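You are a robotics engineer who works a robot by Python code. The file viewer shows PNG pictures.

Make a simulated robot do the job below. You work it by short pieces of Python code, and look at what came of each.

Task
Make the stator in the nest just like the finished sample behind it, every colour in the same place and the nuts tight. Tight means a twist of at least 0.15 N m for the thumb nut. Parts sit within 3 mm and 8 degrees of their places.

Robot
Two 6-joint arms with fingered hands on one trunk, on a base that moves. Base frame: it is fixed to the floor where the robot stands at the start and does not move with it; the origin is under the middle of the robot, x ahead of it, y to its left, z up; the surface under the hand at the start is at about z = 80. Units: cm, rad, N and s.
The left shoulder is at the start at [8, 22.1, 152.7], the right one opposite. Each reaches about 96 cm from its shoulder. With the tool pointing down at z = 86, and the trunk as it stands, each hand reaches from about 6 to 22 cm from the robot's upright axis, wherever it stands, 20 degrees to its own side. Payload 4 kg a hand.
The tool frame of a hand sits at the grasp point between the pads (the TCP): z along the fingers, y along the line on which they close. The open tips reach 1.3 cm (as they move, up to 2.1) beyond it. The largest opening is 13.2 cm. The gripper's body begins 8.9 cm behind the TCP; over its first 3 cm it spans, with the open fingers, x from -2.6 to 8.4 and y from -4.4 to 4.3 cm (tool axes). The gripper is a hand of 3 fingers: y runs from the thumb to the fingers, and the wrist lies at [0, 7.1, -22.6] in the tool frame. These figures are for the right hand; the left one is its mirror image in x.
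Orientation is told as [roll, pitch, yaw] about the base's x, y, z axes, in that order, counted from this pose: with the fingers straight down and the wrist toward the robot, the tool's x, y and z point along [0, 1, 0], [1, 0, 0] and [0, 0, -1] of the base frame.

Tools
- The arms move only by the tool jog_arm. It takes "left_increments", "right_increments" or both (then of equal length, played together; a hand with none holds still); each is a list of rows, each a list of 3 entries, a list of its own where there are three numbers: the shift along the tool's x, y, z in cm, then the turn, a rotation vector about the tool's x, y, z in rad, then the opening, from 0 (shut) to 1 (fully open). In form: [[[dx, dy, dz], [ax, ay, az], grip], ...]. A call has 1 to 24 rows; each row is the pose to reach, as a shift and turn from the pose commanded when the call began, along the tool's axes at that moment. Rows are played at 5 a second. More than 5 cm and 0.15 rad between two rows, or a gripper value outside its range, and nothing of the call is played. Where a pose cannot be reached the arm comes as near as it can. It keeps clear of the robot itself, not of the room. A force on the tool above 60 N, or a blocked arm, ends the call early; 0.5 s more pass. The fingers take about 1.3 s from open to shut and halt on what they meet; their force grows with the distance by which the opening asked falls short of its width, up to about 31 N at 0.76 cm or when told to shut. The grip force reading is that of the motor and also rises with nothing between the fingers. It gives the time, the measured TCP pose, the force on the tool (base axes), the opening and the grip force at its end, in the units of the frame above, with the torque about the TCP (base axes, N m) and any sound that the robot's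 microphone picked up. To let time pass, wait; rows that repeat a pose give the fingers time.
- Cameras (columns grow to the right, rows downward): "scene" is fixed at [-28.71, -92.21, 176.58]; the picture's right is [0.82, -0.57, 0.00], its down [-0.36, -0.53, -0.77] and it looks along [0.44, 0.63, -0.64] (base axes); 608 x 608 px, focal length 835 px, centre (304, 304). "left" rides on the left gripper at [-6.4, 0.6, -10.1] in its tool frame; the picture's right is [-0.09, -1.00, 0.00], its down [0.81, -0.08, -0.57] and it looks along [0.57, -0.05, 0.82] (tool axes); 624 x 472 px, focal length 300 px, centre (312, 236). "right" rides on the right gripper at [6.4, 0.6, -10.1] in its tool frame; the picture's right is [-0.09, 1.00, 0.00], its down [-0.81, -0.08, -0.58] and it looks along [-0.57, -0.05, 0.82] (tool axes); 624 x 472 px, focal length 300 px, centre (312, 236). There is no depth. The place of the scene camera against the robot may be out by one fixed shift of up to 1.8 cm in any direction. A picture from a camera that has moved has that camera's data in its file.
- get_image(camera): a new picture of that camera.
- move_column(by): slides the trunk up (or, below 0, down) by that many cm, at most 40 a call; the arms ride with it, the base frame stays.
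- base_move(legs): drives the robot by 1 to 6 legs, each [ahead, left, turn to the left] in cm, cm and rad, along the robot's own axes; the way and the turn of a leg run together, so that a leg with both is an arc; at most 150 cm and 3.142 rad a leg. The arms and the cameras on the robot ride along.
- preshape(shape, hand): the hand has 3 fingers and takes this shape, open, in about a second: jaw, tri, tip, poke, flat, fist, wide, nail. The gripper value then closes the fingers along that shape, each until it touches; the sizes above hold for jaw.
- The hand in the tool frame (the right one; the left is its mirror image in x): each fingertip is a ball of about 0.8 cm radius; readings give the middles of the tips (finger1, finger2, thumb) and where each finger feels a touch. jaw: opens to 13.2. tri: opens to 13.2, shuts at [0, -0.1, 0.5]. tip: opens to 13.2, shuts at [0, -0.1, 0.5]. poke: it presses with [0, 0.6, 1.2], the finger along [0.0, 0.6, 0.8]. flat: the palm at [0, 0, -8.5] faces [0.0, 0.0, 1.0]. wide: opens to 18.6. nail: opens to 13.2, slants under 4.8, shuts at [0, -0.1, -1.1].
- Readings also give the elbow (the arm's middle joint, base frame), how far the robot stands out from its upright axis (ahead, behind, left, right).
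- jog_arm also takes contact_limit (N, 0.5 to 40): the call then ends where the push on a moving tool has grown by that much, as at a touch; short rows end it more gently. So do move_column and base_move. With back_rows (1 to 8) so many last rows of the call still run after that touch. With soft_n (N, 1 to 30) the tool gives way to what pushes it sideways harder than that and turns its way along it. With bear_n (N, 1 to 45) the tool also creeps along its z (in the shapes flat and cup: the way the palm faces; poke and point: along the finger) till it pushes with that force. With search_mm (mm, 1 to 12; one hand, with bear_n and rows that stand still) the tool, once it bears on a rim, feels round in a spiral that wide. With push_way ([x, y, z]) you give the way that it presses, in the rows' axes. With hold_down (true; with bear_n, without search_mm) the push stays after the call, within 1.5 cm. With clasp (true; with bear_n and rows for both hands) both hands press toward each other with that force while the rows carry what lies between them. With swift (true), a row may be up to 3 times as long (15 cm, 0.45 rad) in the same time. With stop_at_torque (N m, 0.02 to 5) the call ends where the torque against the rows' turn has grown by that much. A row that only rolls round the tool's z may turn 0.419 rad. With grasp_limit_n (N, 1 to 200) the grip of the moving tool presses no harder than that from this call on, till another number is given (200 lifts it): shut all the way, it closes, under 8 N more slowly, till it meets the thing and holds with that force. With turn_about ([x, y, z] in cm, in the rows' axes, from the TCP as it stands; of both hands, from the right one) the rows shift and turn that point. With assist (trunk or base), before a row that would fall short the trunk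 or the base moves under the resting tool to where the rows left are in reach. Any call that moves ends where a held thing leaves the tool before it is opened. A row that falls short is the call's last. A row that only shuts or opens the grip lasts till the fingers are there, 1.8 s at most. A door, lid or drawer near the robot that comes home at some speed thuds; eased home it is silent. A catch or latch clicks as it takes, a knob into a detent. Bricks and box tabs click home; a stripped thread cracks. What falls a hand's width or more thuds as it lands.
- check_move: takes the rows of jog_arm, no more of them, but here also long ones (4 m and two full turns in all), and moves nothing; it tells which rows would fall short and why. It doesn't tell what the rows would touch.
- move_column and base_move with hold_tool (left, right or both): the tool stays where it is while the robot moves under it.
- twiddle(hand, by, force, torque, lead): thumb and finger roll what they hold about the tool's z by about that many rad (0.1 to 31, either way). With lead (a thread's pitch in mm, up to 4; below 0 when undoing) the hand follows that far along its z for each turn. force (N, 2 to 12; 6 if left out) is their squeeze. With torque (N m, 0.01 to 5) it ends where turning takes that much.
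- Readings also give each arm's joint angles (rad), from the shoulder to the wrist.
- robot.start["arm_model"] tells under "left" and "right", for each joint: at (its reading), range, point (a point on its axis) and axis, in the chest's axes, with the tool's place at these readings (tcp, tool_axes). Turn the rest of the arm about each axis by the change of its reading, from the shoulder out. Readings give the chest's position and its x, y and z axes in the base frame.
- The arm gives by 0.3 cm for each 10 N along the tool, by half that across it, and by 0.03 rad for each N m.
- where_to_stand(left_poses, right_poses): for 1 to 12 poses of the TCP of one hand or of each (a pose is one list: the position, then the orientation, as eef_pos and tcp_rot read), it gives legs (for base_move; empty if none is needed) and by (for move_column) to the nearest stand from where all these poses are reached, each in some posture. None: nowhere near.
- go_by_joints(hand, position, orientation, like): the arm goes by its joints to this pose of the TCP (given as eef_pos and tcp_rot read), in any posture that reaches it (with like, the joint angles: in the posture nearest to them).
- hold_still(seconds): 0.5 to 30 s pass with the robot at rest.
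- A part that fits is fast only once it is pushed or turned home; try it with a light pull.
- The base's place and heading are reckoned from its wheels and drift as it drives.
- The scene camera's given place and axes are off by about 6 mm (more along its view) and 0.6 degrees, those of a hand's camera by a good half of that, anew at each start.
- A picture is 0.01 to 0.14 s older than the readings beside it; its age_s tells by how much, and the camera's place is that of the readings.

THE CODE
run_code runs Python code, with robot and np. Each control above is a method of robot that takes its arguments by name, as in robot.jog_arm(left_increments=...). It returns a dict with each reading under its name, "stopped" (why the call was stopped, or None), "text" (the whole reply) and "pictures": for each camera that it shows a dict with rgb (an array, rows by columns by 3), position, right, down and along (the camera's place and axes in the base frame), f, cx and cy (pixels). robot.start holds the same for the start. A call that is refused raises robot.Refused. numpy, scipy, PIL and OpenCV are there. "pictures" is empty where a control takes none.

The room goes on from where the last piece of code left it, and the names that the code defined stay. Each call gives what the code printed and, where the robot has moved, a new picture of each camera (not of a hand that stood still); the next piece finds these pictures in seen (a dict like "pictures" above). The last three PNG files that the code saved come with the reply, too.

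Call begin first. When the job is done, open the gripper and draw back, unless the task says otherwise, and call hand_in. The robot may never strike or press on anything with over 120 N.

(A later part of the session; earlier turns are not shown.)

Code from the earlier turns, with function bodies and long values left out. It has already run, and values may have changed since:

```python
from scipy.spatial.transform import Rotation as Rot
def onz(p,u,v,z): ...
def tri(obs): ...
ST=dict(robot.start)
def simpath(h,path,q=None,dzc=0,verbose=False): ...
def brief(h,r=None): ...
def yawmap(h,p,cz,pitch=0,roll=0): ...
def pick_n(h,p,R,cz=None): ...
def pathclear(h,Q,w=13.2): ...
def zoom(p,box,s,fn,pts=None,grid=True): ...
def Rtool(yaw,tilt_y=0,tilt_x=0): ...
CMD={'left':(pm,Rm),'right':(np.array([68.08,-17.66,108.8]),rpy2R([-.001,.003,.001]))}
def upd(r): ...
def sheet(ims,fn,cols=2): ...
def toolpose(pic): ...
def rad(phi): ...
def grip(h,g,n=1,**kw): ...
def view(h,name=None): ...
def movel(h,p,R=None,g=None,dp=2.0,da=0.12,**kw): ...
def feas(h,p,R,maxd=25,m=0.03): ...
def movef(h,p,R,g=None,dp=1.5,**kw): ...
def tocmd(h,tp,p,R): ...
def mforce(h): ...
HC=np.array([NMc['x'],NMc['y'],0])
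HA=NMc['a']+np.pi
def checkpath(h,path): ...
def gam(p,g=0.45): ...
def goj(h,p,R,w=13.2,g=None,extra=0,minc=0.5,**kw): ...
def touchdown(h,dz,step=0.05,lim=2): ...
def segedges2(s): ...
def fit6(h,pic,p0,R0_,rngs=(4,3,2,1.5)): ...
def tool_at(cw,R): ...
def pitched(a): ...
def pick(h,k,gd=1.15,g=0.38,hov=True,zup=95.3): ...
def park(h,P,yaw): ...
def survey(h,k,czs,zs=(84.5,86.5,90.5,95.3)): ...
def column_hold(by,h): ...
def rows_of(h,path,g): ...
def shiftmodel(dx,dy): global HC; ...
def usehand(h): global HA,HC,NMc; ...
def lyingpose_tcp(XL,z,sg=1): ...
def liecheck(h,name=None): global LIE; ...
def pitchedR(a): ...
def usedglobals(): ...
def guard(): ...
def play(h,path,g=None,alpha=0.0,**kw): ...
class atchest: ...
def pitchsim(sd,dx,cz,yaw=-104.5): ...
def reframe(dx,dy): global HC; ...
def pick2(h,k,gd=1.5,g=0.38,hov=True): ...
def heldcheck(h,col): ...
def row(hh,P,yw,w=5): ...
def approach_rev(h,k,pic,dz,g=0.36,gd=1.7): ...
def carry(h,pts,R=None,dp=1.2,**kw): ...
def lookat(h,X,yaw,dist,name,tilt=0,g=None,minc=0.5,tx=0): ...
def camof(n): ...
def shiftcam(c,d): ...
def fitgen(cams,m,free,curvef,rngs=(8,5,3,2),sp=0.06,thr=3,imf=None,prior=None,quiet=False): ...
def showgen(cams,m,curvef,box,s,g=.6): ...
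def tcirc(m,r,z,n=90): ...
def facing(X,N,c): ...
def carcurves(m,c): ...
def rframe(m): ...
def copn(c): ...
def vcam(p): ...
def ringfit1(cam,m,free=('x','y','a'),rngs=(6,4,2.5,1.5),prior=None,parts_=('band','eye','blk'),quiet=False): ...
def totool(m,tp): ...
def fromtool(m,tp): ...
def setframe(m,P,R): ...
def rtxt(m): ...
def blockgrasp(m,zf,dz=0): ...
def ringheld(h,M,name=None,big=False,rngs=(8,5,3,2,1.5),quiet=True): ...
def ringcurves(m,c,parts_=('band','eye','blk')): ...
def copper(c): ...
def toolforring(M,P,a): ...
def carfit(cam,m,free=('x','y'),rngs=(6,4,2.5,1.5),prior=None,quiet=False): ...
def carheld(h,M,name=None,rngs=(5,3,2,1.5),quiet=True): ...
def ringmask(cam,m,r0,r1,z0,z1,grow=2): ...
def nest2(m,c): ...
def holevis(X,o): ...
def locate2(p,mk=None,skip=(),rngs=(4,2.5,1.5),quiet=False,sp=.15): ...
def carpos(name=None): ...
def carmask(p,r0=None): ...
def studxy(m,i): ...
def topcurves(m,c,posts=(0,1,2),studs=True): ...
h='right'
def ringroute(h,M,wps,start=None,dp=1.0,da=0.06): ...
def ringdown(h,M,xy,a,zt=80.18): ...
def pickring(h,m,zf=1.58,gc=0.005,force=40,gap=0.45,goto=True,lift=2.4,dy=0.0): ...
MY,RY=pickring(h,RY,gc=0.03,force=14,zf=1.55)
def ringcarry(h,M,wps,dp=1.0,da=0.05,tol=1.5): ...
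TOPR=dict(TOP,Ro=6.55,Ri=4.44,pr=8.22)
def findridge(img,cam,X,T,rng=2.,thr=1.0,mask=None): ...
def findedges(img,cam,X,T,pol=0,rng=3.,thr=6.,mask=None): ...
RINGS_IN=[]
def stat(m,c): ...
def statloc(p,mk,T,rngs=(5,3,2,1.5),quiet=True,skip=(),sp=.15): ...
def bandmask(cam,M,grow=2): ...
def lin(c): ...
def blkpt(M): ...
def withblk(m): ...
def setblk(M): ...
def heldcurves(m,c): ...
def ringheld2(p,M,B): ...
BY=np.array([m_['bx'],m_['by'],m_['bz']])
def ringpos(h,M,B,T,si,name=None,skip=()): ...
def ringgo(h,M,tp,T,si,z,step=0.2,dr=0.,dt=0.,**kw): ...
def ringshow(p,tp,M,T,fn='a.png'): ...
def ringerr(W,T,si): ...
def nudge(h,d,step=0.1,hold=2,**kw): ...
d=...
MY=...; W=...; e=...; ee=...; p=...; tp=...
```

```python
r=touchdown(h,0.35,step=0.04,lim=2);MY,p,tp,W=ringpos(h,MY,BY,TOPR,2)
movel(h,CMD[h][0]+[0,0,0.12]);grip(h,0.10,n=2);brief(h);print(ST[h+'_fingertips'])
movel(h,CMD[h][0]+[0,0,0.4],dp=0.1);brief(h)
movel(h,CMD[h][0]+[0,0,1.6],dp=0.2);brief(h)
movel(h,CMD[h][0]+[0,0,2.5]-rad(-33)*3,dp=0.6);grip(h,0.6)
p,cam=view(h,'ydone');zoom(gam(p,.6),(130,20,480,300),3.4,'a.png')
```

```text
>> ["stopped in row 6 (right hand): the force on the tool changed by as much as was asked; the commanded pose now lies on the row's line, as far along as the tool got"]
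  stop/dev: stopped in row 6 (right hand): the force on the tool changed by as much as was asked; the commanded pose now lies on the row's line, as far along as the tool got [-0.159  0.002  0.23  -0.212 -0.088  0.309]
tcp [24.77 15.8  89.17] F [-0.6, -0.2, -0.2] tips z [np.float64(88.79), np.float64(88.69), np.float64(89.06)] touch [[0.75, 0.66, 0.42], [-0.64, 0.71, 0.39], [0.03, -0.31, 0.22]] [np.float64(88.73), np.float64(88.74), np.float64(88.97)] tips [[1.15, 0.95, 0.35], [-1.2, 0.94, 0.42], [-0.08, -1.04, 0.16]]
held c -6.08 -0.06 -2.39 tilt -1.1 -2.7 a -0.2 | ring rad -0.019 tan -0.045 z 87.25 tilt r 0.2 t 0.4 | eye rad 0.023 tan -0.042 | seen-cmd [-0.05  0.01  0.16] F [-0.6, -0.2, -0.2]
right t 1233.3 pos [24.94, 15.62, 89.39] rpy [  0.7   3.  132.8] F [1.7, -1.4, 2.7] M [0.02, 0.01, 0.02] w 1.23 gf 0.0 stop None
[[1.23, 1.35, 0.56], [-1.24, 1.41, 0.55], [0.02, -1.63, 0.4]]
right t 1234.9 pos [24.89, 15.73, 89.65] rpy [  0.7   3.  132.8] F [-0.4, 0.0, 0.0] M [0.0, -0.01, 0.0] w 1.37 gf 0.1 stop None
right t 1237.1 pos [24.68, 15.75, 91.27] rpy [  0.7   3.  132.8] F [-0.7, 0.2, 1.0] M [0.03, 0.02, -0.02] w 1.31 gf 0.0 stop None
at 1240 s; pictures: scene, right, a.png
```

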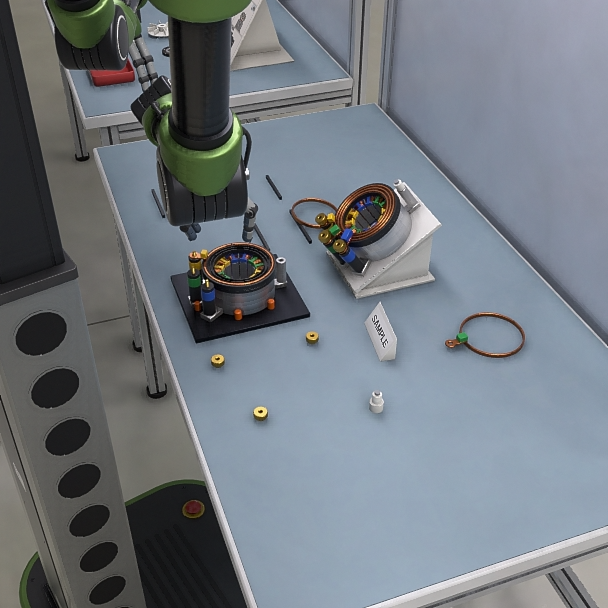

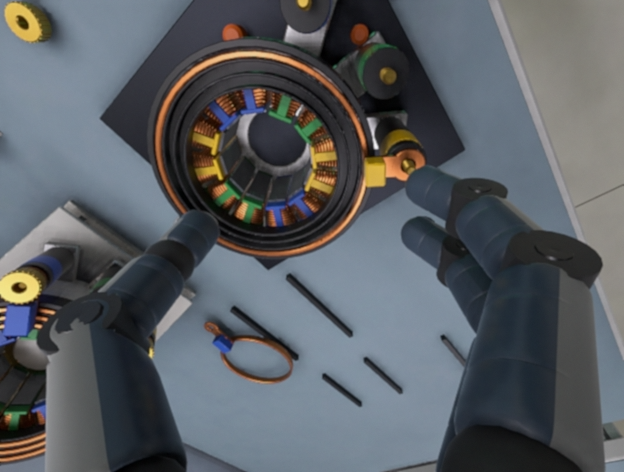

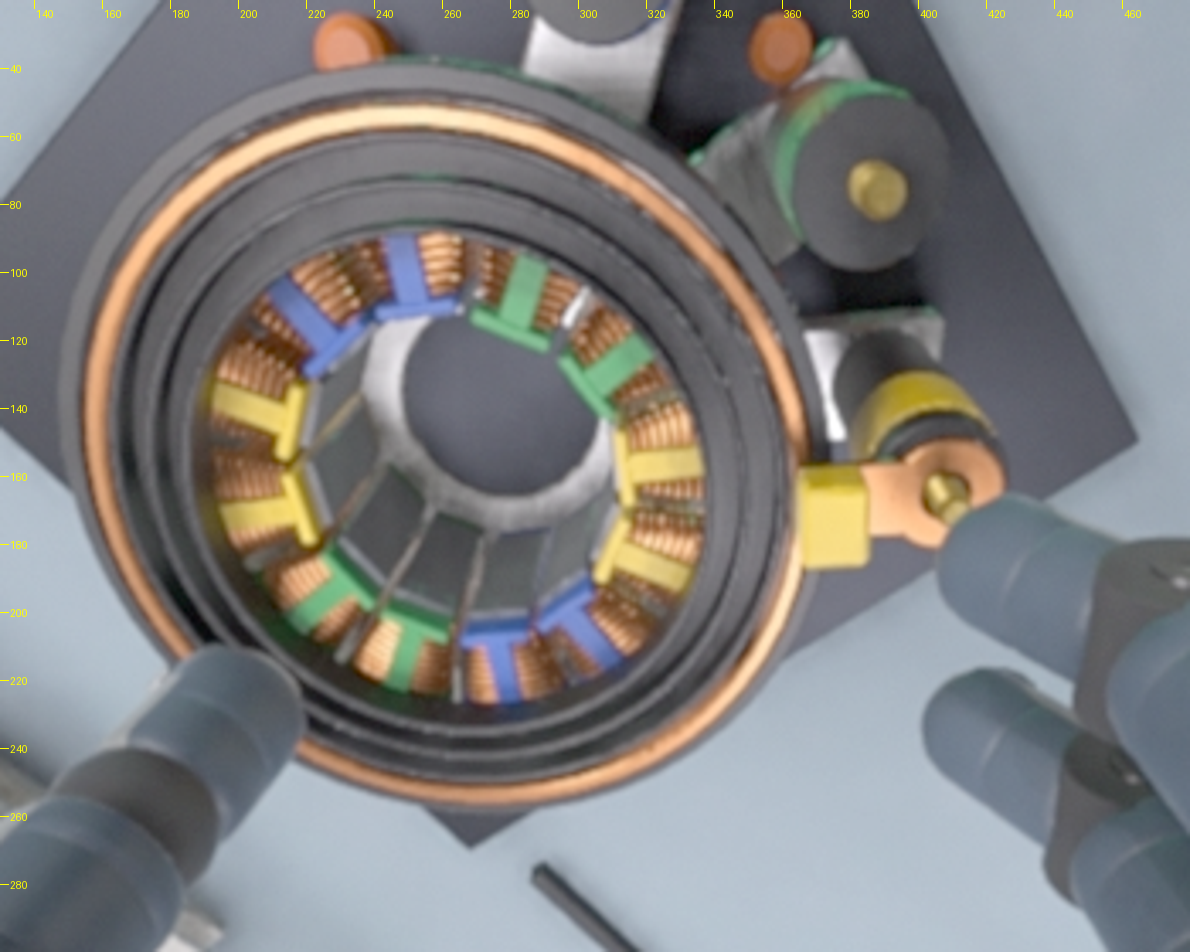

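```python
C_=HC+[TOPR['cx'],TOPR['cy'],0];RINGS_IN.append(dict(RY,x=C_[0],y=C_[1],z=87.22,rx=0.,ry=0.,a=HA-TOPR['pd']))
movef(h,CMD[h][0]+[0,0,3],CMD[h][1])
GC=np.array([57.5,-22,80.8]);ims=[]
print(yawmap(h,(53,-21,82.2),None)[0])
for nm,yw,tl,d in[('gr0',95,0,20),('gr1',130,15,18),('gr2',165,0,19)]:
    p,cam=lookat(h,GC,yw,d,nm,tl,minc=1.0,g=0.9);ims.append(zoom(gam(p,.8),(170,90,454,350),2.5,None))
sheet(ims,'a.png')
```

```text
.nnnnnnnnnnnnnnnnnnnnn.............................nnnnnnnnnnnnnnnnnnnnn
Traceback (most recent call last):
  File "code186", line 6, in <module>
    p,cam=lookat(h,GC,yw,d,nm,tl,minc=1.0,g=0.9);ims.append(zoom(gam(p,.8),(170,90,454,350),2.5,None))
          ~~~~~~^^^^^^^^^^^^^^^^^^^^^^^^^^^^^^^^
  File "code136", line 2, in lookat
    R=Rtool(yaw,tilt,tx);P,R=lookpose(h,X,R,dist);R=feas(h,P,R);goj(h,P,R,g=g,extra=1,minc=minc)
                                                                ~~~^^^^^^^^^^^^^^^^^^^^^^^^^^^^^
  File "code65", line 4, in goj
    path,Q,c,dz=plan(h,qcmd(h),q1,w,extra=extra)
                ~~~~^^^^^^^^^^^^^^^^^^^^^^^^^^^^
  File "code60", line 10, in plan
    raise Exception(('no plan',c))
Exception: ('no plan', {'table': np.float64(5.7), 'wall': np.float64(13.0), 'sample': np.float64(1.1), 'nest': np.float64(7.4), 'body': np.float64(9.7)})
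at 1241 s; pictures: scene, right
```

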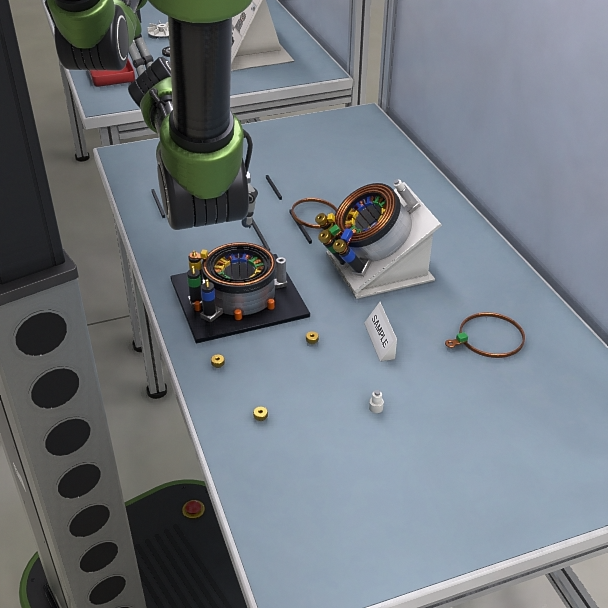

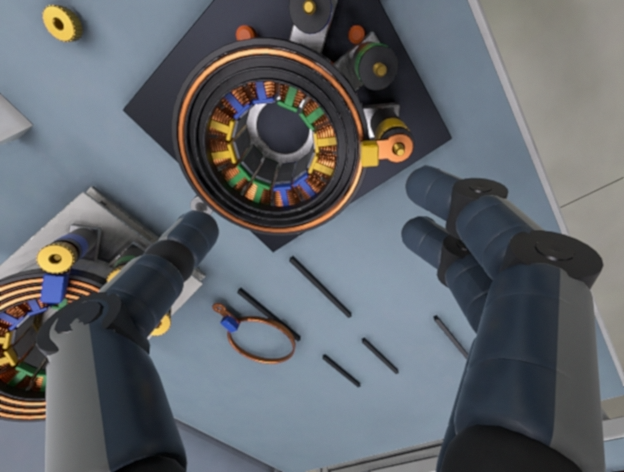

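```python
p,cam=view(h,'ydone2')
goj(h,np.array([38,-20,97.]),Rtool(130),w=9,extra=1)
ims=[]
for nm,yw,tl,d in[('gr0',110,0,20),('gr1',135,20,18),('gr2',165,0,19)]:
    p,cam=lookat(h,GC,yw,d,nm,tl,minc=1.0,g=0.8);ims.append(zoom(gam(p,.8),(170,90,454,350),2.5,None))
sheet(ims,'a.png')
```

```text
at 1251 s; pictures: scene, right, a.png
```

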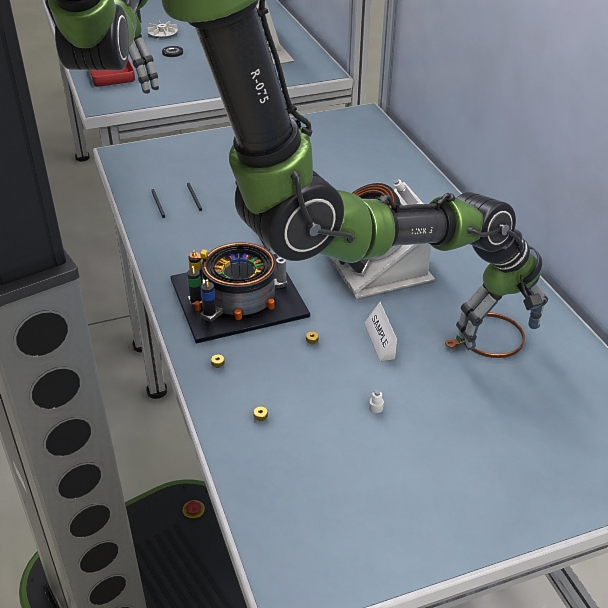

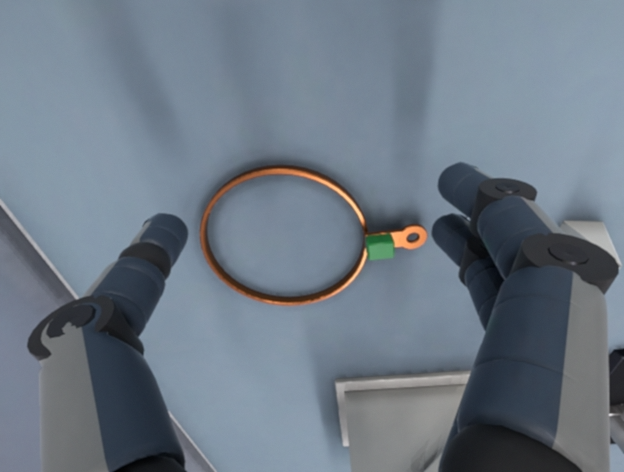

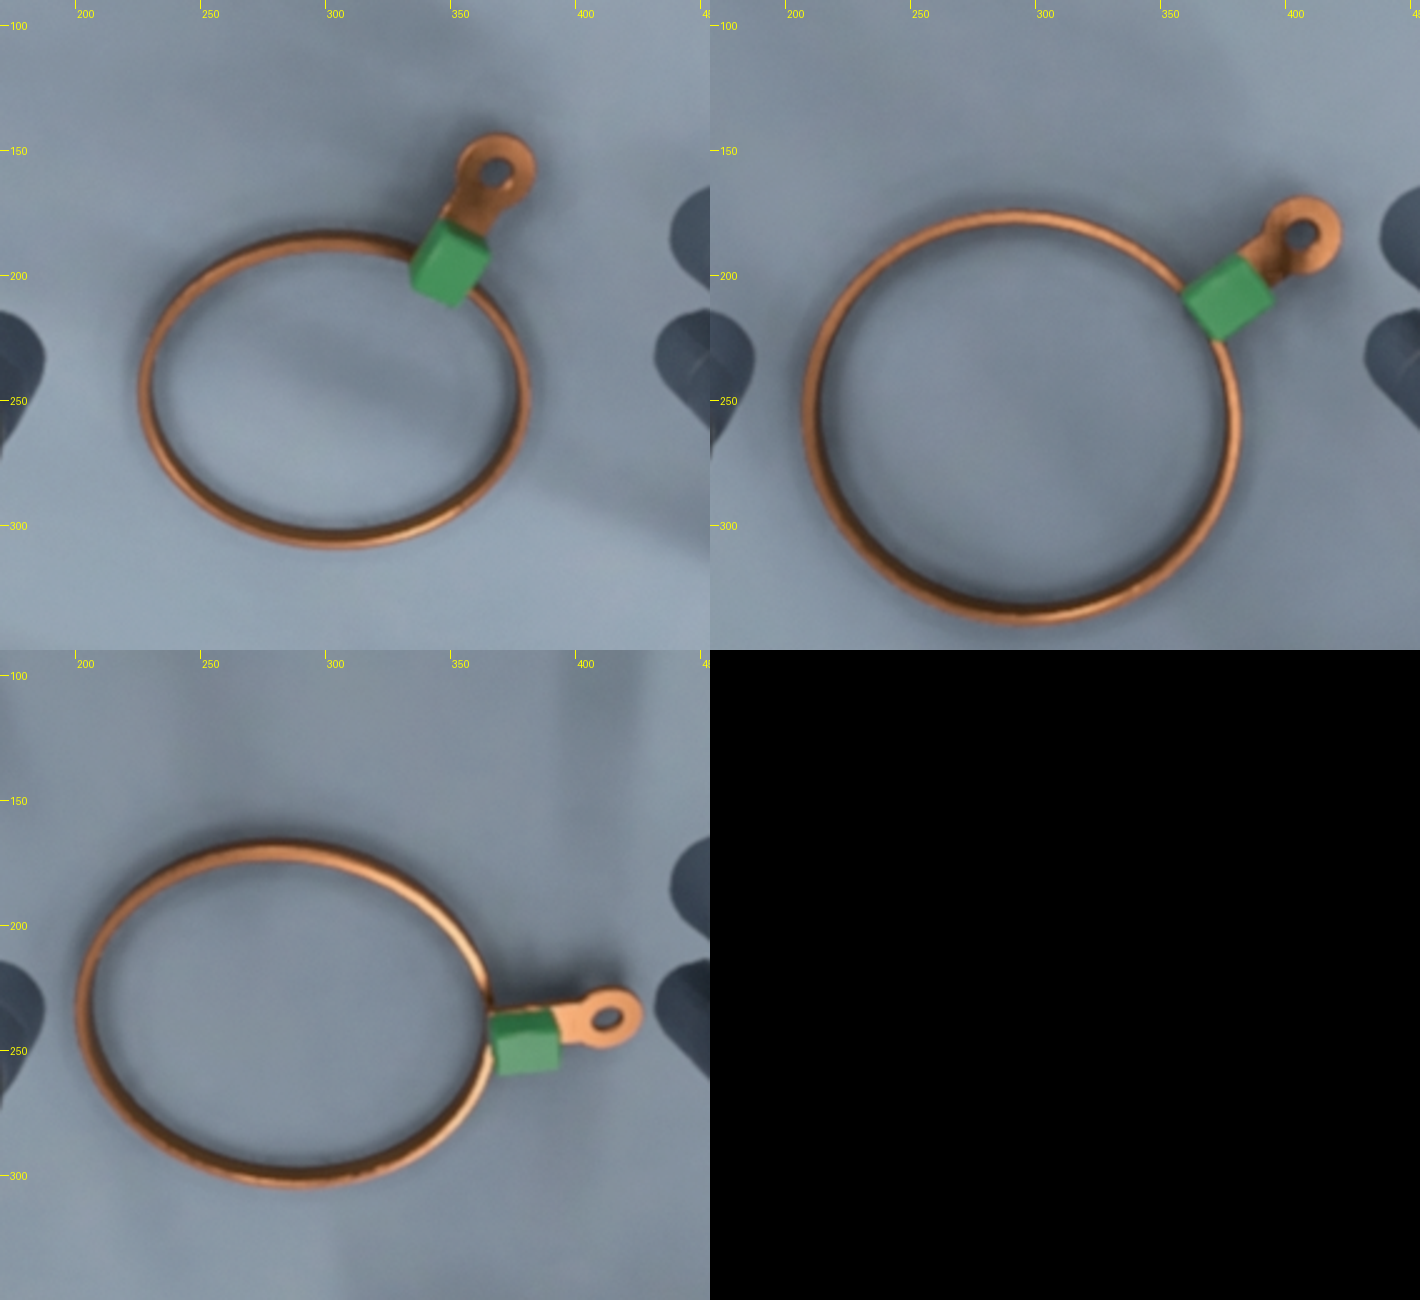

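```python
cams=[camof('gr%d'%i) for i in range(3)]
E_,_=tri([(cams[0],368.5,158),(cams[1],407,184),(cams[2],412.5,237.5)]);c_=onz(cams[1],294,255,80.6);print(E_,c_)
RG=dict(RY);RG.update(x=c_[0],y=c_[1],z=80.18,rx=0.,ry=0.,a=np.arctan2(*(E_-c_)[1::-1]),R=5.39,b0=5.27,b1=6.85)
RG,cs=fitgen(cams,RG,['x','y','a'],ringcurves,rngs=(10,6,3),imf=copn)
m,cs=fitgen(cams,RG,['x','y','z','a','R','H','hl','xe','b0','b1','wb','hb'],ringcurves,rngs=(3,2,1.5),imf=copn)
RG,cs=fitgen(cams,RG,['x','y','a','R','xe','b0','b1'],ringcurves,rngs=(3,2,1.5),imf=copn)
aG=np.degrees(HA);a0=np.degrees(RG['a'])%360;print(a0,aG)
M_=dict(MY,x=-5.9,y=0,z=-2.2,rx=0,ry=-.02,a=0)
route=[(RG['x'],RG['y'],80.2,a0),(RG['x'],RG['y'],86.5,a0),(52,-25,86.5,150),(40,-22,86.5,150),(34,-10,86.5,aG),(34,-9,90.4,aG),(HC[0],HC[1],90.4,aG),(HC[0],HC[1],87,aG)]
st=toolforring(M_,route[0][:3],np.radians(a0));path=ringroute(h,M_,route[1:],st);ok,i,qs=simpath(h,path,pick_n(h,*st));print(ok,i,len(path),pathclear(h,qs,1),np.min(qs,0),np.max(qs,0))
print(checkpath(h,[st]+path))
```

```text
[ 51.311 -20.09   81.027] [ 58.973 -22.165  80.6  ]
{'ot': (176, 0.21), 'ob': (73, 0.15), 'it': (73, 0.28), 'ib': (177, 0.27), 'e': (60, 0.27), 'h': (18, 0.4), 'bt0': (24, 0.35), 'bv0': (5, 0.45), 'bt1': (16, 0.37), 'bv1': (5, 0.28), 'bv2': (5, 0.1), 'bt3': (16, 0.37), 'bv3': (5, 0.48)}
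{'x': (59.379, 0.035), 'y': (-21.877, 0.035), 'a': (2.923, 0.001)}
{'ot': (176, 0.15), 'ob': (73, 0.12), 'it': (73, 0.25), 'ib': (177, 0.28), 'e': (60, 0.17), 'h': (18, 0.39), 'bt0': (24, 0.34), 'bv0': (3, 0.17), 'bt1': (16, 0.28), 'bv1': (5, 0.1), 'bv2': (5, 0.16), 'bt3': (16, 0.1), 'bv3': (5, 0.05)}
{'x': (59.306, 0.056), 'y': (-21.927, 0.045), 'z': (80.299, 0.098), 'a': (2.925, 0.001), 'R': (5.34, 0.028), 'H': (0.641, 0.01), 'hl': (1.003, 0.028), 'xe': (8.166, 0.048), 'b0': (5.251, 0.03), 'b1': (6.801, 0.037), 'wb': (0.586, 0.011), 'hb': (2.01, 0.027)}
{'ot': (176, 0.18), 'ob': (73, 0.14), 'it': (73, 0.32), 'ib': (177, 0.2), 'e': (60, 0.23), 'h': (18, 0.38), 'bt0': (24, 0.28), 'bv0': (3, 0.11), 'bt1': (16, 0.49), 'bv1': (5, 0.21), 'bv2': (5, 0.05), 'bt3': (16, 0.16), 'bv3': (5, 0.26)}
{'x': (59.363, 0.038), 'y': (-21.889, 0.036), 'a': (2.923, 0.001), 'R': (5.375, 0.01), 'xe': (8.221, 0.018), 'b0': (5.287, 0.013), 'b1': (6.832, 0.016)}
167.49337554736263 165.47688426743971
True 70 70 {'table': np.float64(1.8), 'wall': np.float64(17.7), 'sample': np.float64(9.8), 'nest': np.float64(-1.6), 'body': np.float64(8.0)} [-1.362 -0.427  1.064 -0.727 -1.541 -2.664] [-0.096  0.122  1.873 -0.312 -0.53  -1.426]
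every row is in reach
at 1251 s; pictures: scene
```

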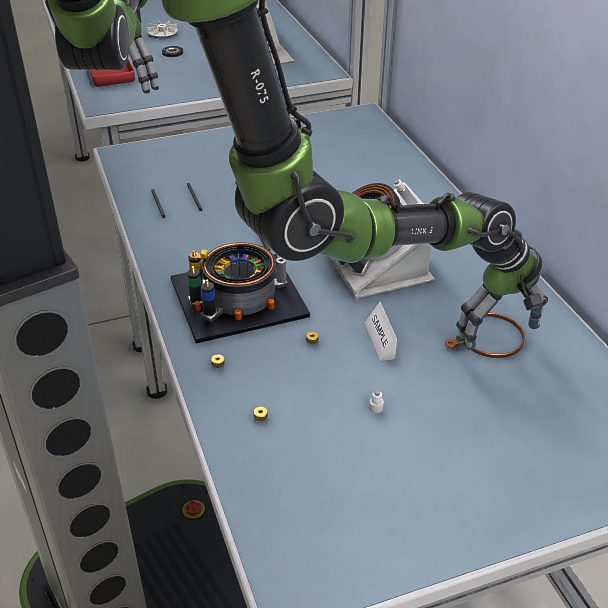

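```python
RG.update(R=5.385,xe=8.235)
MG,RG=pickring(h,RG,gc=0.07,force=14,zf=1.58,gap=0.4)
```

```text
[[1.2, 1.42, 0.56], [-1.27, 1.55, 0.48], [0.03, -1.6, 0.32]]
c 59.40 -21.85 80.18 tilt 0.0 0.0 a 167.6 | in tool c -6.06 -0.12 -5.18 tilt 0.1 0.1 a 0.3
c 59.40 -21.85 80.18 tilt 0.0 0.0 a 168.0 | in tool c -5.92 0.07 -3.40 tilt -0.1 0.1 a 0.0
c 59.30 -21.85 80.18 tilt 0.0 0.0 a 167.9 | in tool c -5.79 -0.04 -2.95 tilt -0.1 0.1 a -0.1
right t 1257.3 pos [53.65, -20.52, 82.19] rpy [ -0.2   0.1 167.9] F [-1.3, 0.4, 1.7] M [0.0, 0.04, 0.02] w 1.77 gf 0.1 stop None
w 1.29 gf 13.9 [[0.56, 1.06, 0.33], [-0.6, 1.1, 0.53], [-0.11, -0.47, 0.21]] [[1.24, 0.97, 0.45], [-1.21, 1.32, 0.53], [0.0, -1.25, 0.17]]
t 1258.8 c -5.80 0.42 -1.87 tilt 1.1 0.8 a -2.7 | block [ 0.27  0.1  -0.36] | w 1.29 Fz 0.58
t 1260.7 c -5.76 0.56 -2.11 tilt 2.4 -0.2 a -4.5 | block [ 0.28  0.02 -0.51] | w 1.17 Fz 0.58
t 1262.9 c -5.71 0.57 -2.24 tilt 1.9 -0.9 a -4.8 | block [ 0.3   0.01 -0.56] | w 1.14 Fz 0.58
t 1265.2 c -5.72 0.58 -2.33 tilt 2.4 -2.4 a -4.3 | block [ 0.25  0.05 -0.49] | w 1.17 Fz 0.58
t 1268.2 c -5.70 0.59 -2.33 tilt 2.0 -2.4 a -4.5 | block [ 0.26  0.05 -0.5 ] | w 1.16 Fz -1.0
t 1271.2 c -5.70 0.59 -2.33 tilt 2.0 -2.4 a -4.5 | block [ 0.27  0.05 -0.5 ] | w 1.16 Fz -0.83
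t 1274.2 c -5.70 0.59 -2.34 tilt 1.9 -2.5 a -4.5 | block [ 0.27  0.06 -0.49] | w 1.15 Fz -0.78
w 1.15 gf 9.3 [[0.58, 0.89, 0.45], [-0.66, 1.06, 0.51], [-0.07, -0.68, 0.25]] [[1.24, 0.97, 0.45], [-1.19, 1.3, 0.39], [-0.06, -1.32, 0.32]]
at 1274 s; pictures: scene, right, b.png, a.png
```

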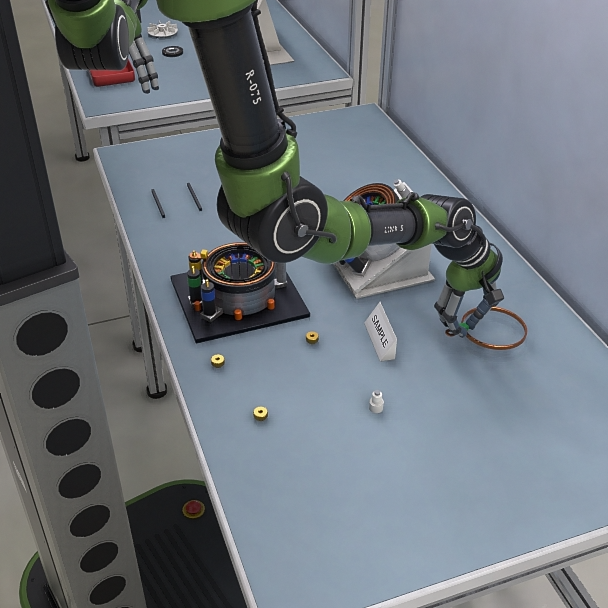

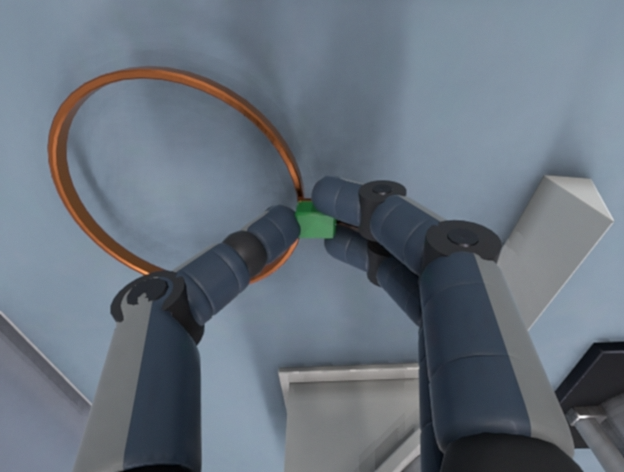

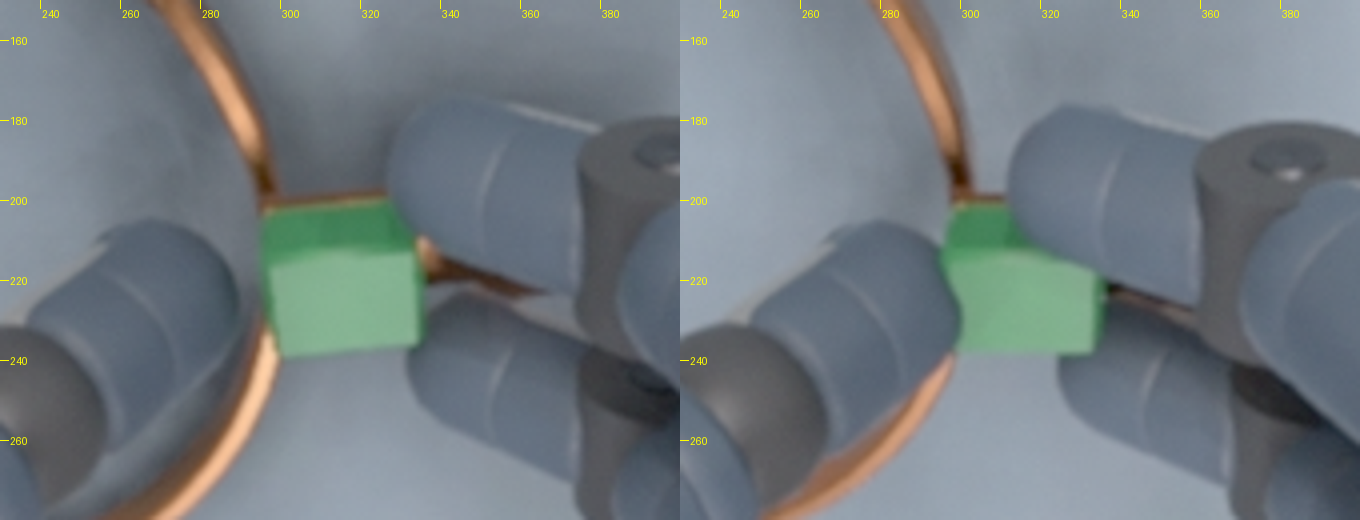

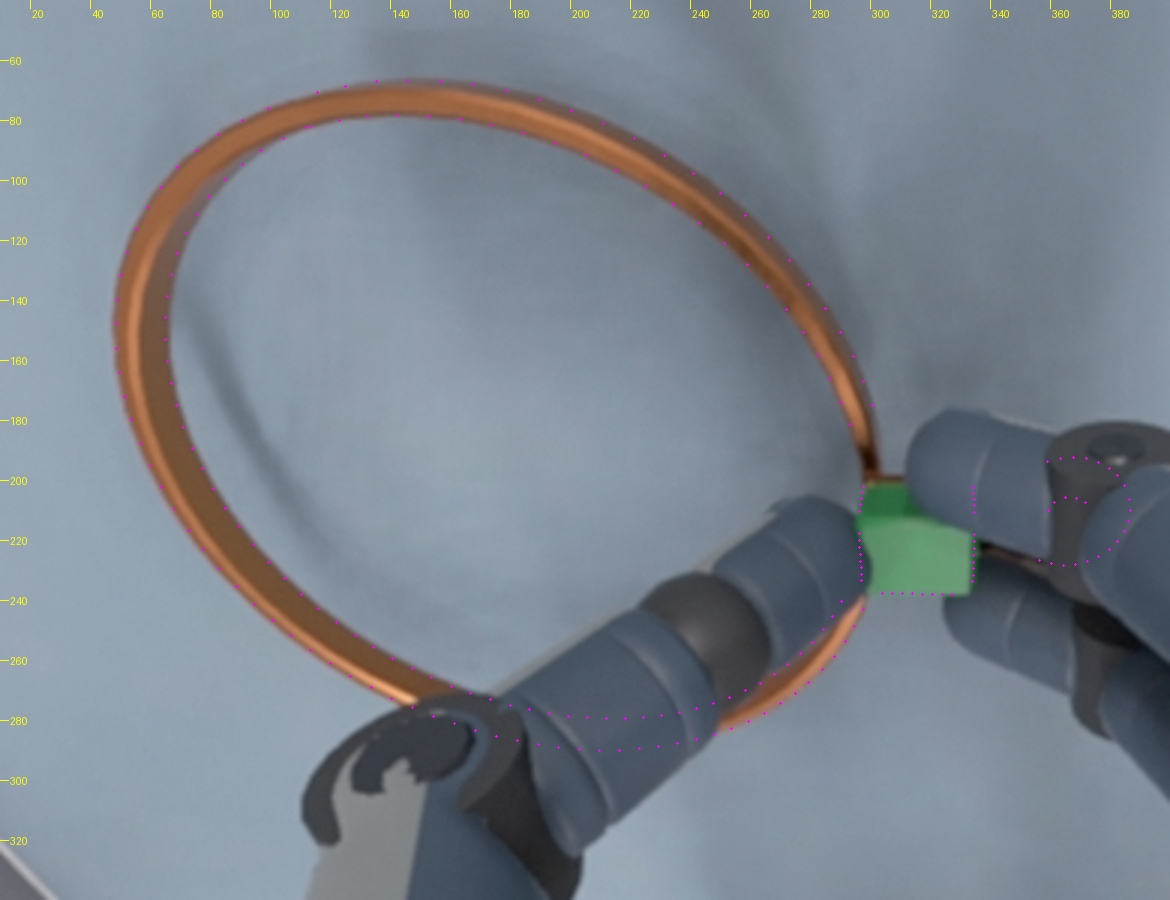

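```python
MG=ringcarry(h,MG,[(RG['x'],RG['y'],82.2,167.9),(55,-29,82.2,155),(46,-31,82.2,150)],dp=0.8);print(ST[h+'_grip_force'],ST[h+'_fingertips'])
r=upd(robot.hold_still(seconds=3));MG,vc=ringheld(h,MG);print(ST[h+'_grip_force'],r.get(h+'_touch'))
```

```text
t 1279.6 c -5.67 0.56 -2.38 tilt 2.6 -2.6 a -4.3 | block [ 0.29  0.03 -0.53] | w 1.1 Fz -0.78
11.1 [[1.22, 0.93, 0.41], [-1.19, 1.25, 0.55], [-0.06, -1.32, 0.32]]
t 1282.6 c -5.58 0.68 -2.57 tilt 4.2 -4.3 a -4.8 | block [ 0.32  0.04 -0.57] | w 1.03 Fz -0.92
7.0 [[0.62, 0.86, 0.53], [-0.68, 1.13, 0.47], [-0.12, -0.49, 0.33]]
at 1283 s; pictures: scene, right
```

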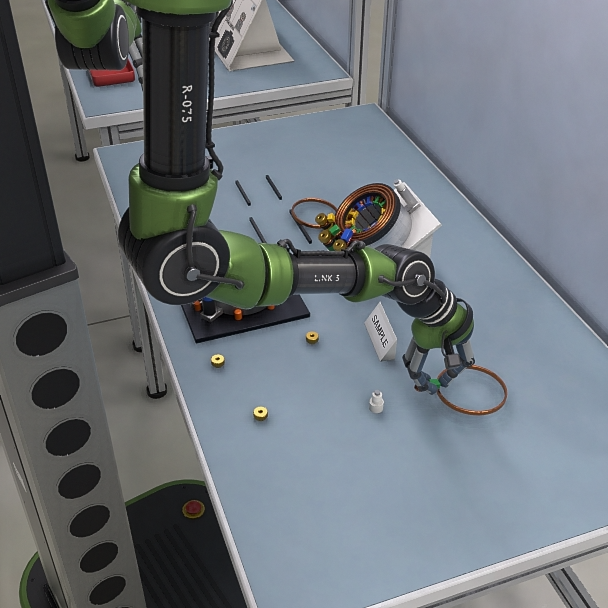

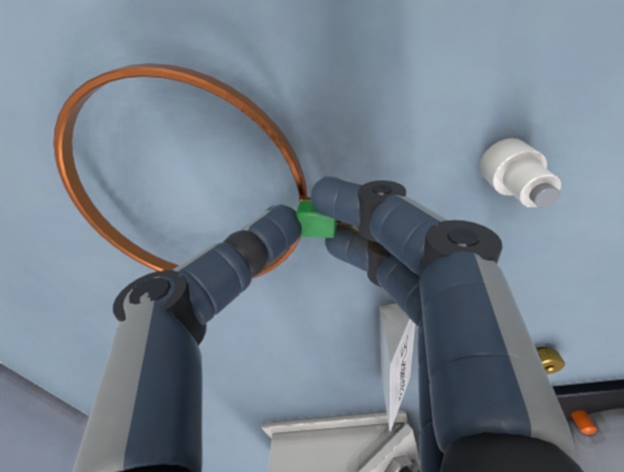

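```python
W=ringdown(h,MG,(46,-31),155)
movel(h,CMD[h][0]+[0,0,0.15]);grip(h,0.19,n=1);brief(h)
movel(h,CMD[h][0]+[0,0,3],dp=0.2);grip(h,0.4)
p,cam=view(h);RG=ringfit1(cam,dict(W,z=80.18,rx=0.,ry=0.),rngs=(14,10,6,3,2));print(rtxt(RG))
showgen([cam],RG,ringcurves,(60,20,450,320),3,.8)[0].save('a.png')
def sidegrasp(m,zf,dz=0,sg=1,tx=4):
    P,R=rframe(m);T=R@Rtool(90*sg)@Rot.from_euler('x',tx*TXS,degrees=True).as_matrix()
    return P+R@[(m['b0']+m['b1'])/2,-0.03*sg,zf+.43+dz],T
for TXS in(1,-1):
    P,R=sidegrasp(RG,1.6);print(TXS,'finger z',(P+R@[0,1.28,.45])[2],'thumb z',(P+R@[0,-1.4,.25])[2])
TXS=-1 if (P+R@[0,-1.4,.25])[2]<(P+R@[0,1.28,.45])[2]+.1 else 1;print(TXS)
M_=totool(RG,sidegrasp(RG,1.6));a0=np.degrees(RG['a'])%360
route=[(RG['x'],RG['y'],80.2,a0),(RG['x'],RG['y'],86.5,a0),(38,-20,86.5,160),(35,-10,86.5,aG),(35,-9,90.4,aG),(HC[0],HC[1],90.4,aG),(HC[0],HC[1],87,aG)]
st=toolforring(M_,route[0][:3],np.radians(a0));path=ringroute(h,M_,route[1:],st);ok,i,qs=simpath(h,path,pick_n(h,*st));print(ok,i,len(path),pathclear(h,qs,1),np.min(qs,0),np.max(qs,0))
```

```text
t 1284.5 c -5.59 0.68 -2.61 tilt 3.8 -4.6 a -4.8 | block [ 0.3   0.06 -0.57] | w 1.07 Fz -0.92
  >> ["stopped in row 13 (right hand): the force on the tool changed by as much as was asked; the commanded pose now lies on the row's line, as far along as the tool got"]
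  stop/dev: stopped in row 13 (right hand): the force on the tool changed by as much as was asked; the commanded pose now lies on the row's line, as far along as the tool got [ 0.015  0.003  0.147  0.178  0.145 -0.073]
tcp [ 40.77 -28.51  82.32] F [0.4, 0.0, 0.5] tips z [np.float64(81.81), np.float64(81.92), np.float64(82.11)] touch [[0.61, 0.89, 0.42], [-0.67, 0.98, 0.36], [-0.12, -0.42, 0.29]] [np.float64(81.79), np.float64(81.93), np.float64(82.07)] tips [[1.21, 0.9, 0.36], [-1.25, 1.28, 0.39], [-0.06, -1.32, 0.32]]
t 1289.4 c -5.58 0.72 -2.55 tilt 4.2 -4.7 a -5.0 | block [ 0.3   0.05 -0.5 ] | w 1.16 Fz -0.92
world c 45.99 -31.01 80.16 tilt -0.1 0.3 a 154.8
right t 1291.5 pos [40.85, -28.53, 82.4] rpy [ -4.1   4.5 159.6] F [0.9, -0.4, 0.8] M [0.01, -0.01, 0.01] w 2.76 gf 0.1 stop None
{'ot': (48, 0.17), 'ob': (24, 0.48), 'it': (24, 0.1), 'ib': (48, 0.26), 'e': (10, 0.46), 'h': (4, 0.1), 'bt0': (8, 0.32), 'bt1': (8, 0.71), 'bv2': (5, 0.35), 'bt3': (8, 0.75), 'bv3': (5, 0.29)}
{'x': (45.471, 0.005), 'y': (-30.902, 0.005), 'a': (2.678, 0.002)}
c 45.47 -30.90 80.18 tilt 0.0 0.0 a 153.4
1 finger z 81.6718078909906 thumb z 82.05826805067683
-1 finger z 81.85038446377557 thumb z 81.86294992419327
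-1
True 61 61 {'table': np.float64(1.6), 'wall': np.float64(25.2), 'sample': np.float64(9.9), 'nest': np.float64(-1.8), 'body': np.float64(4.8)} [-1.143 -0.411  1.319  0.138 -1.367  1.462] [ 0.34  -0.085  1.878  0.667 -0.805  2.911]
at 1296 s; pictures: scene, right, a.png
```

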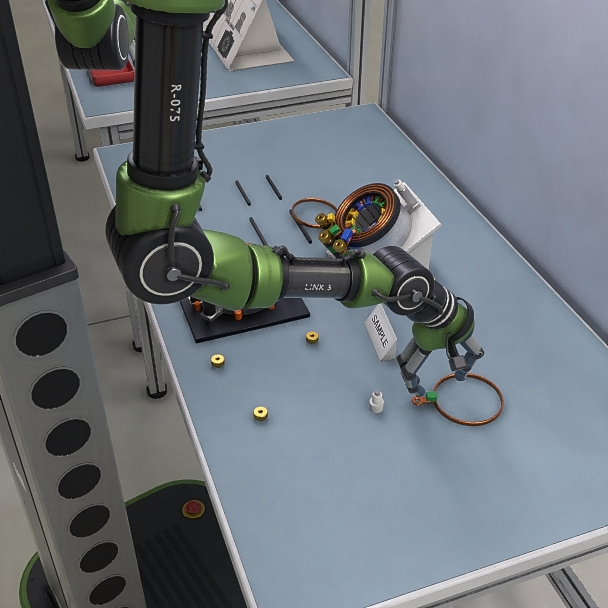

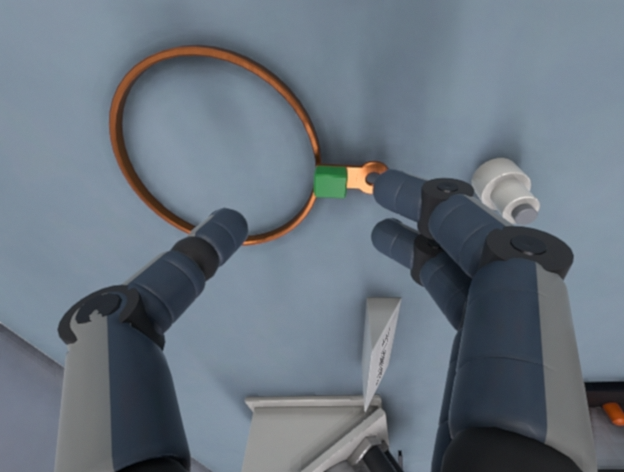

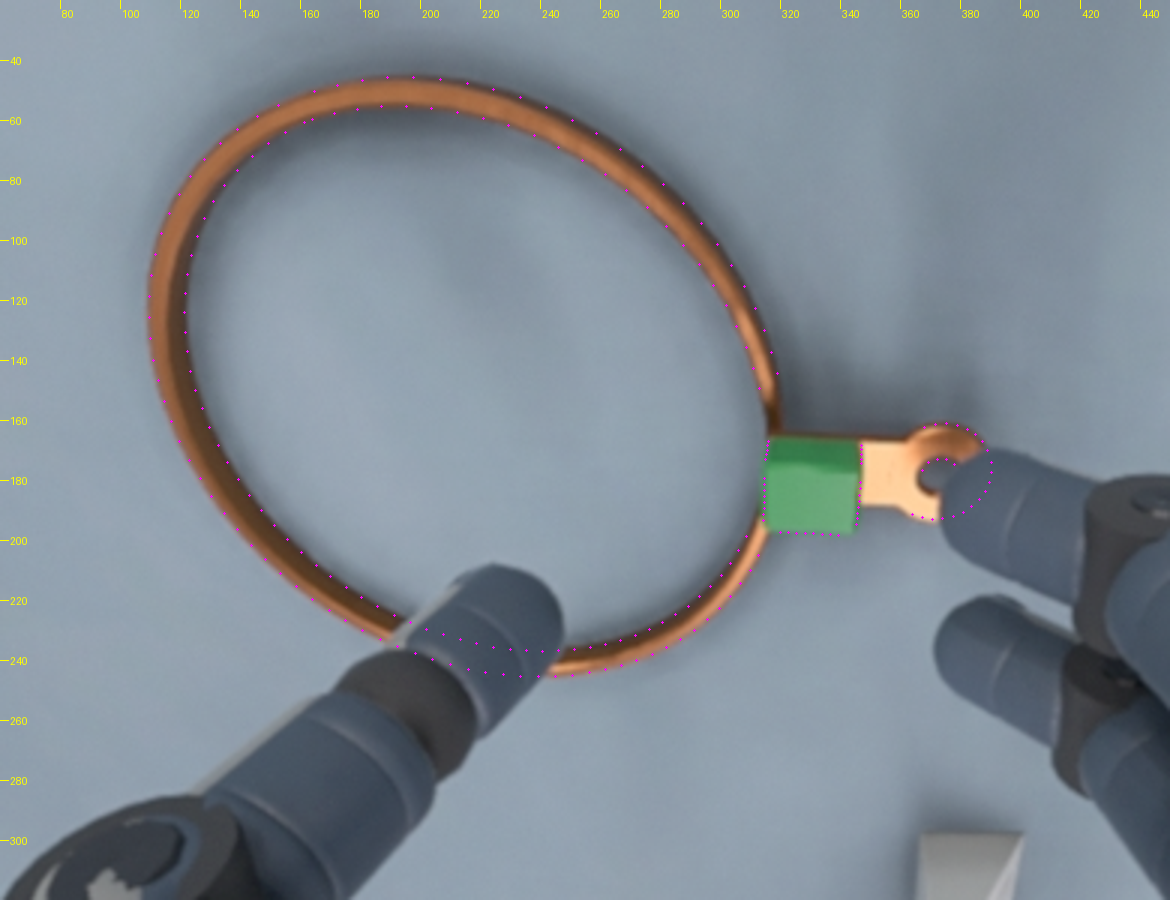

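```python
def pickside(h,m,zf=1.55,gc=0.04,force=20,g=0.135,sg=1,lift=2.2,tx=4):
    bg=lambda dz:sidegrasp(m,zf,dz,sg,tx)
    P,R=bg(3);goj(h,P,feas(h,P,R),g=0.4,w=3,extra=1)
    grip(h,g);print(ST[h+'_fingertips'])
    for dz in(1.5,0.8):
        p,cam=view(h);m=ringfit1(cam,m,quiet=True,rngs=(8,5,3,2));print(rtxt(m),'| in tool',rtxt(totool(m,toolpose(p))))
        pc,Rc=tocmd(h,toolpose(p),*bg(dz));r=movel(h,pc,Rc,dp=0.6,contact_limit=3);assert not r['stopped']
    p,cam=view(h);m=ringfit1(cam,m,quiet=True);print(rtxt(m),'| in tool',rtxt(totool(m,toolpose(p))))
    pc,Rc=tocmd(h,toolpose(p),*bg(0));r=movel(h,pc,Rc,dp=0.15,contact_limit=3);brief(h)
    p,cam=view(h);M=totool(m,toolpose(p));im0=zoom(gam(p,.6),(230,150,400,280),4,None)
    r=grip(h,gc,grasp_limit_n=force,n=2);print('w',ST[h+'_grip_width'],'gf',ST[h+'_grip_force'],r.get(h+'_touch'),ST[h+'_fingertips'])
    M,vc=ringheld(h,M)
    for dz in(0.6,0.8,lift-1.4):
        movel(h,CMD[h][0]+[0,0,dz],dp=0.1);M,vc=ringheld(h,M)
    for i in range(3):
        r=upd(robot.hold_still(seconds=3));M,vc=ringheld(h,M)
    print('w',ST[h+'_grip_width'],'gf',ST[h+'_grip_force'],r.get(h+'_touch'),ST[h+'_fingertips'])
    sheet([im0,zoom(gam(vc,.6),(230,150,400,280),4,None)],'b.png')
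    showgen([vc],M,ringcurves,(120,0,504,380),2.5,.8)[0].save('a.png')
    return M,m
movel(h,CMD[h][0]+[0,0,5])
goj(h,np.array([40,-32,92.]),feas(h,np.array([40,-32,92.]),Rtool(-116)),w=5,extra=1)
MG,RG=pickside(h,RG)
```

```text
[[1.22, 1.63, 0.49], [-1.21, 1.42, 0.51], [-0.01, -1.63, 0.31]]
c 45.40 -30.88 80.18 tilt 0.0 0.0 a 153.7 | in tool c -0.16 5.73 -5.14 tilt 0.1 4.1 a -90.0
c 45.46 -30.94 80.18 tilt 0.0 0.0 a 153.4 | in tool c -0.25 6.30 -3.39 tilt 0.2 4.1 a -90.2
c 45.46 -30.95 80.18 tilt 0.0 0.0 a 153.4 | in tool c -0.18 6.09 -2.78 tilt -0.3 4.1 a -89.7
right t 1313.0 pos [40.03, -28.35, 82.06] rpy [  -0.1   -3.8 -116.5] F [0.0, -0.1, 0.3] M [-0.01, -0.01, 0.03] w 1.83 gf 0.0 stop None
w 1.27 gf 19.8 [[0.94, 0.84, 0.61], [-0.78, 0.7, 0.38], [-0.04, -0.59, 0.31]] [[1.17, 1.19, 0.39], [-1.18, 1.15, 0.39], [-0.02, -1.2, 0.18]]
t 1314.3 c -0.12 6.18 -1.85 tilt -0.4 4.8 a -89.4 | block [ 0.08  0.14 -0.22] | w 1.27 Fz 0.25
t 1315.6 c -0.34 6.12 -2.03 tilt -2.2 6.5 a -87.8 | block [ 0.08  0.13 -0.24] | w 1.21 Fz 0.25
t 1317.4 c -0.48 6.10 -2.11 tilt -3.0 6.8 a -86.6 | block [ 0.08  0.15 -0.25] | w 1.21 Fz 0.25
t 1319.3 c -0.54 6.13 -2.05 tilt -2.6 6.1 a -86.1 | block [ 0.06  0.16 -0.23] | w 1.22 Fz 0.25
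t 1322.3 c -0.12 6.06 -2.12 tilt -2.2 6.2 a -90.3 | block [ 0.04  0.06 -0.29] | w 1.1 Fz -1.08
t 1325.3 c -0.02 6.07 -1.97 tilt -0.9 6.8 a -91.0 | block [ 0.07  0.03 -0.28] | w 1.11 Fz -0.89
t 1328.3 c 0.01 6.07 -1.92 tilt -0.2 7.2 a -91.3 | block [ 0.07  0.02 -0.3 ] | w 1.1 Fz -0.88
w 1.1 gf 19.8 [[0.73, 0.74, 0.33], [-1.19, 0.58, 0.99], [0.05, -0.54, 0.42]] [[1.22, 1.15, 0.29], [-1.19, 0.72, 0.33], [-0.04, -1.13, 0.34]]
at 1328 s; pictures: scene, right, b.png, a.png
```

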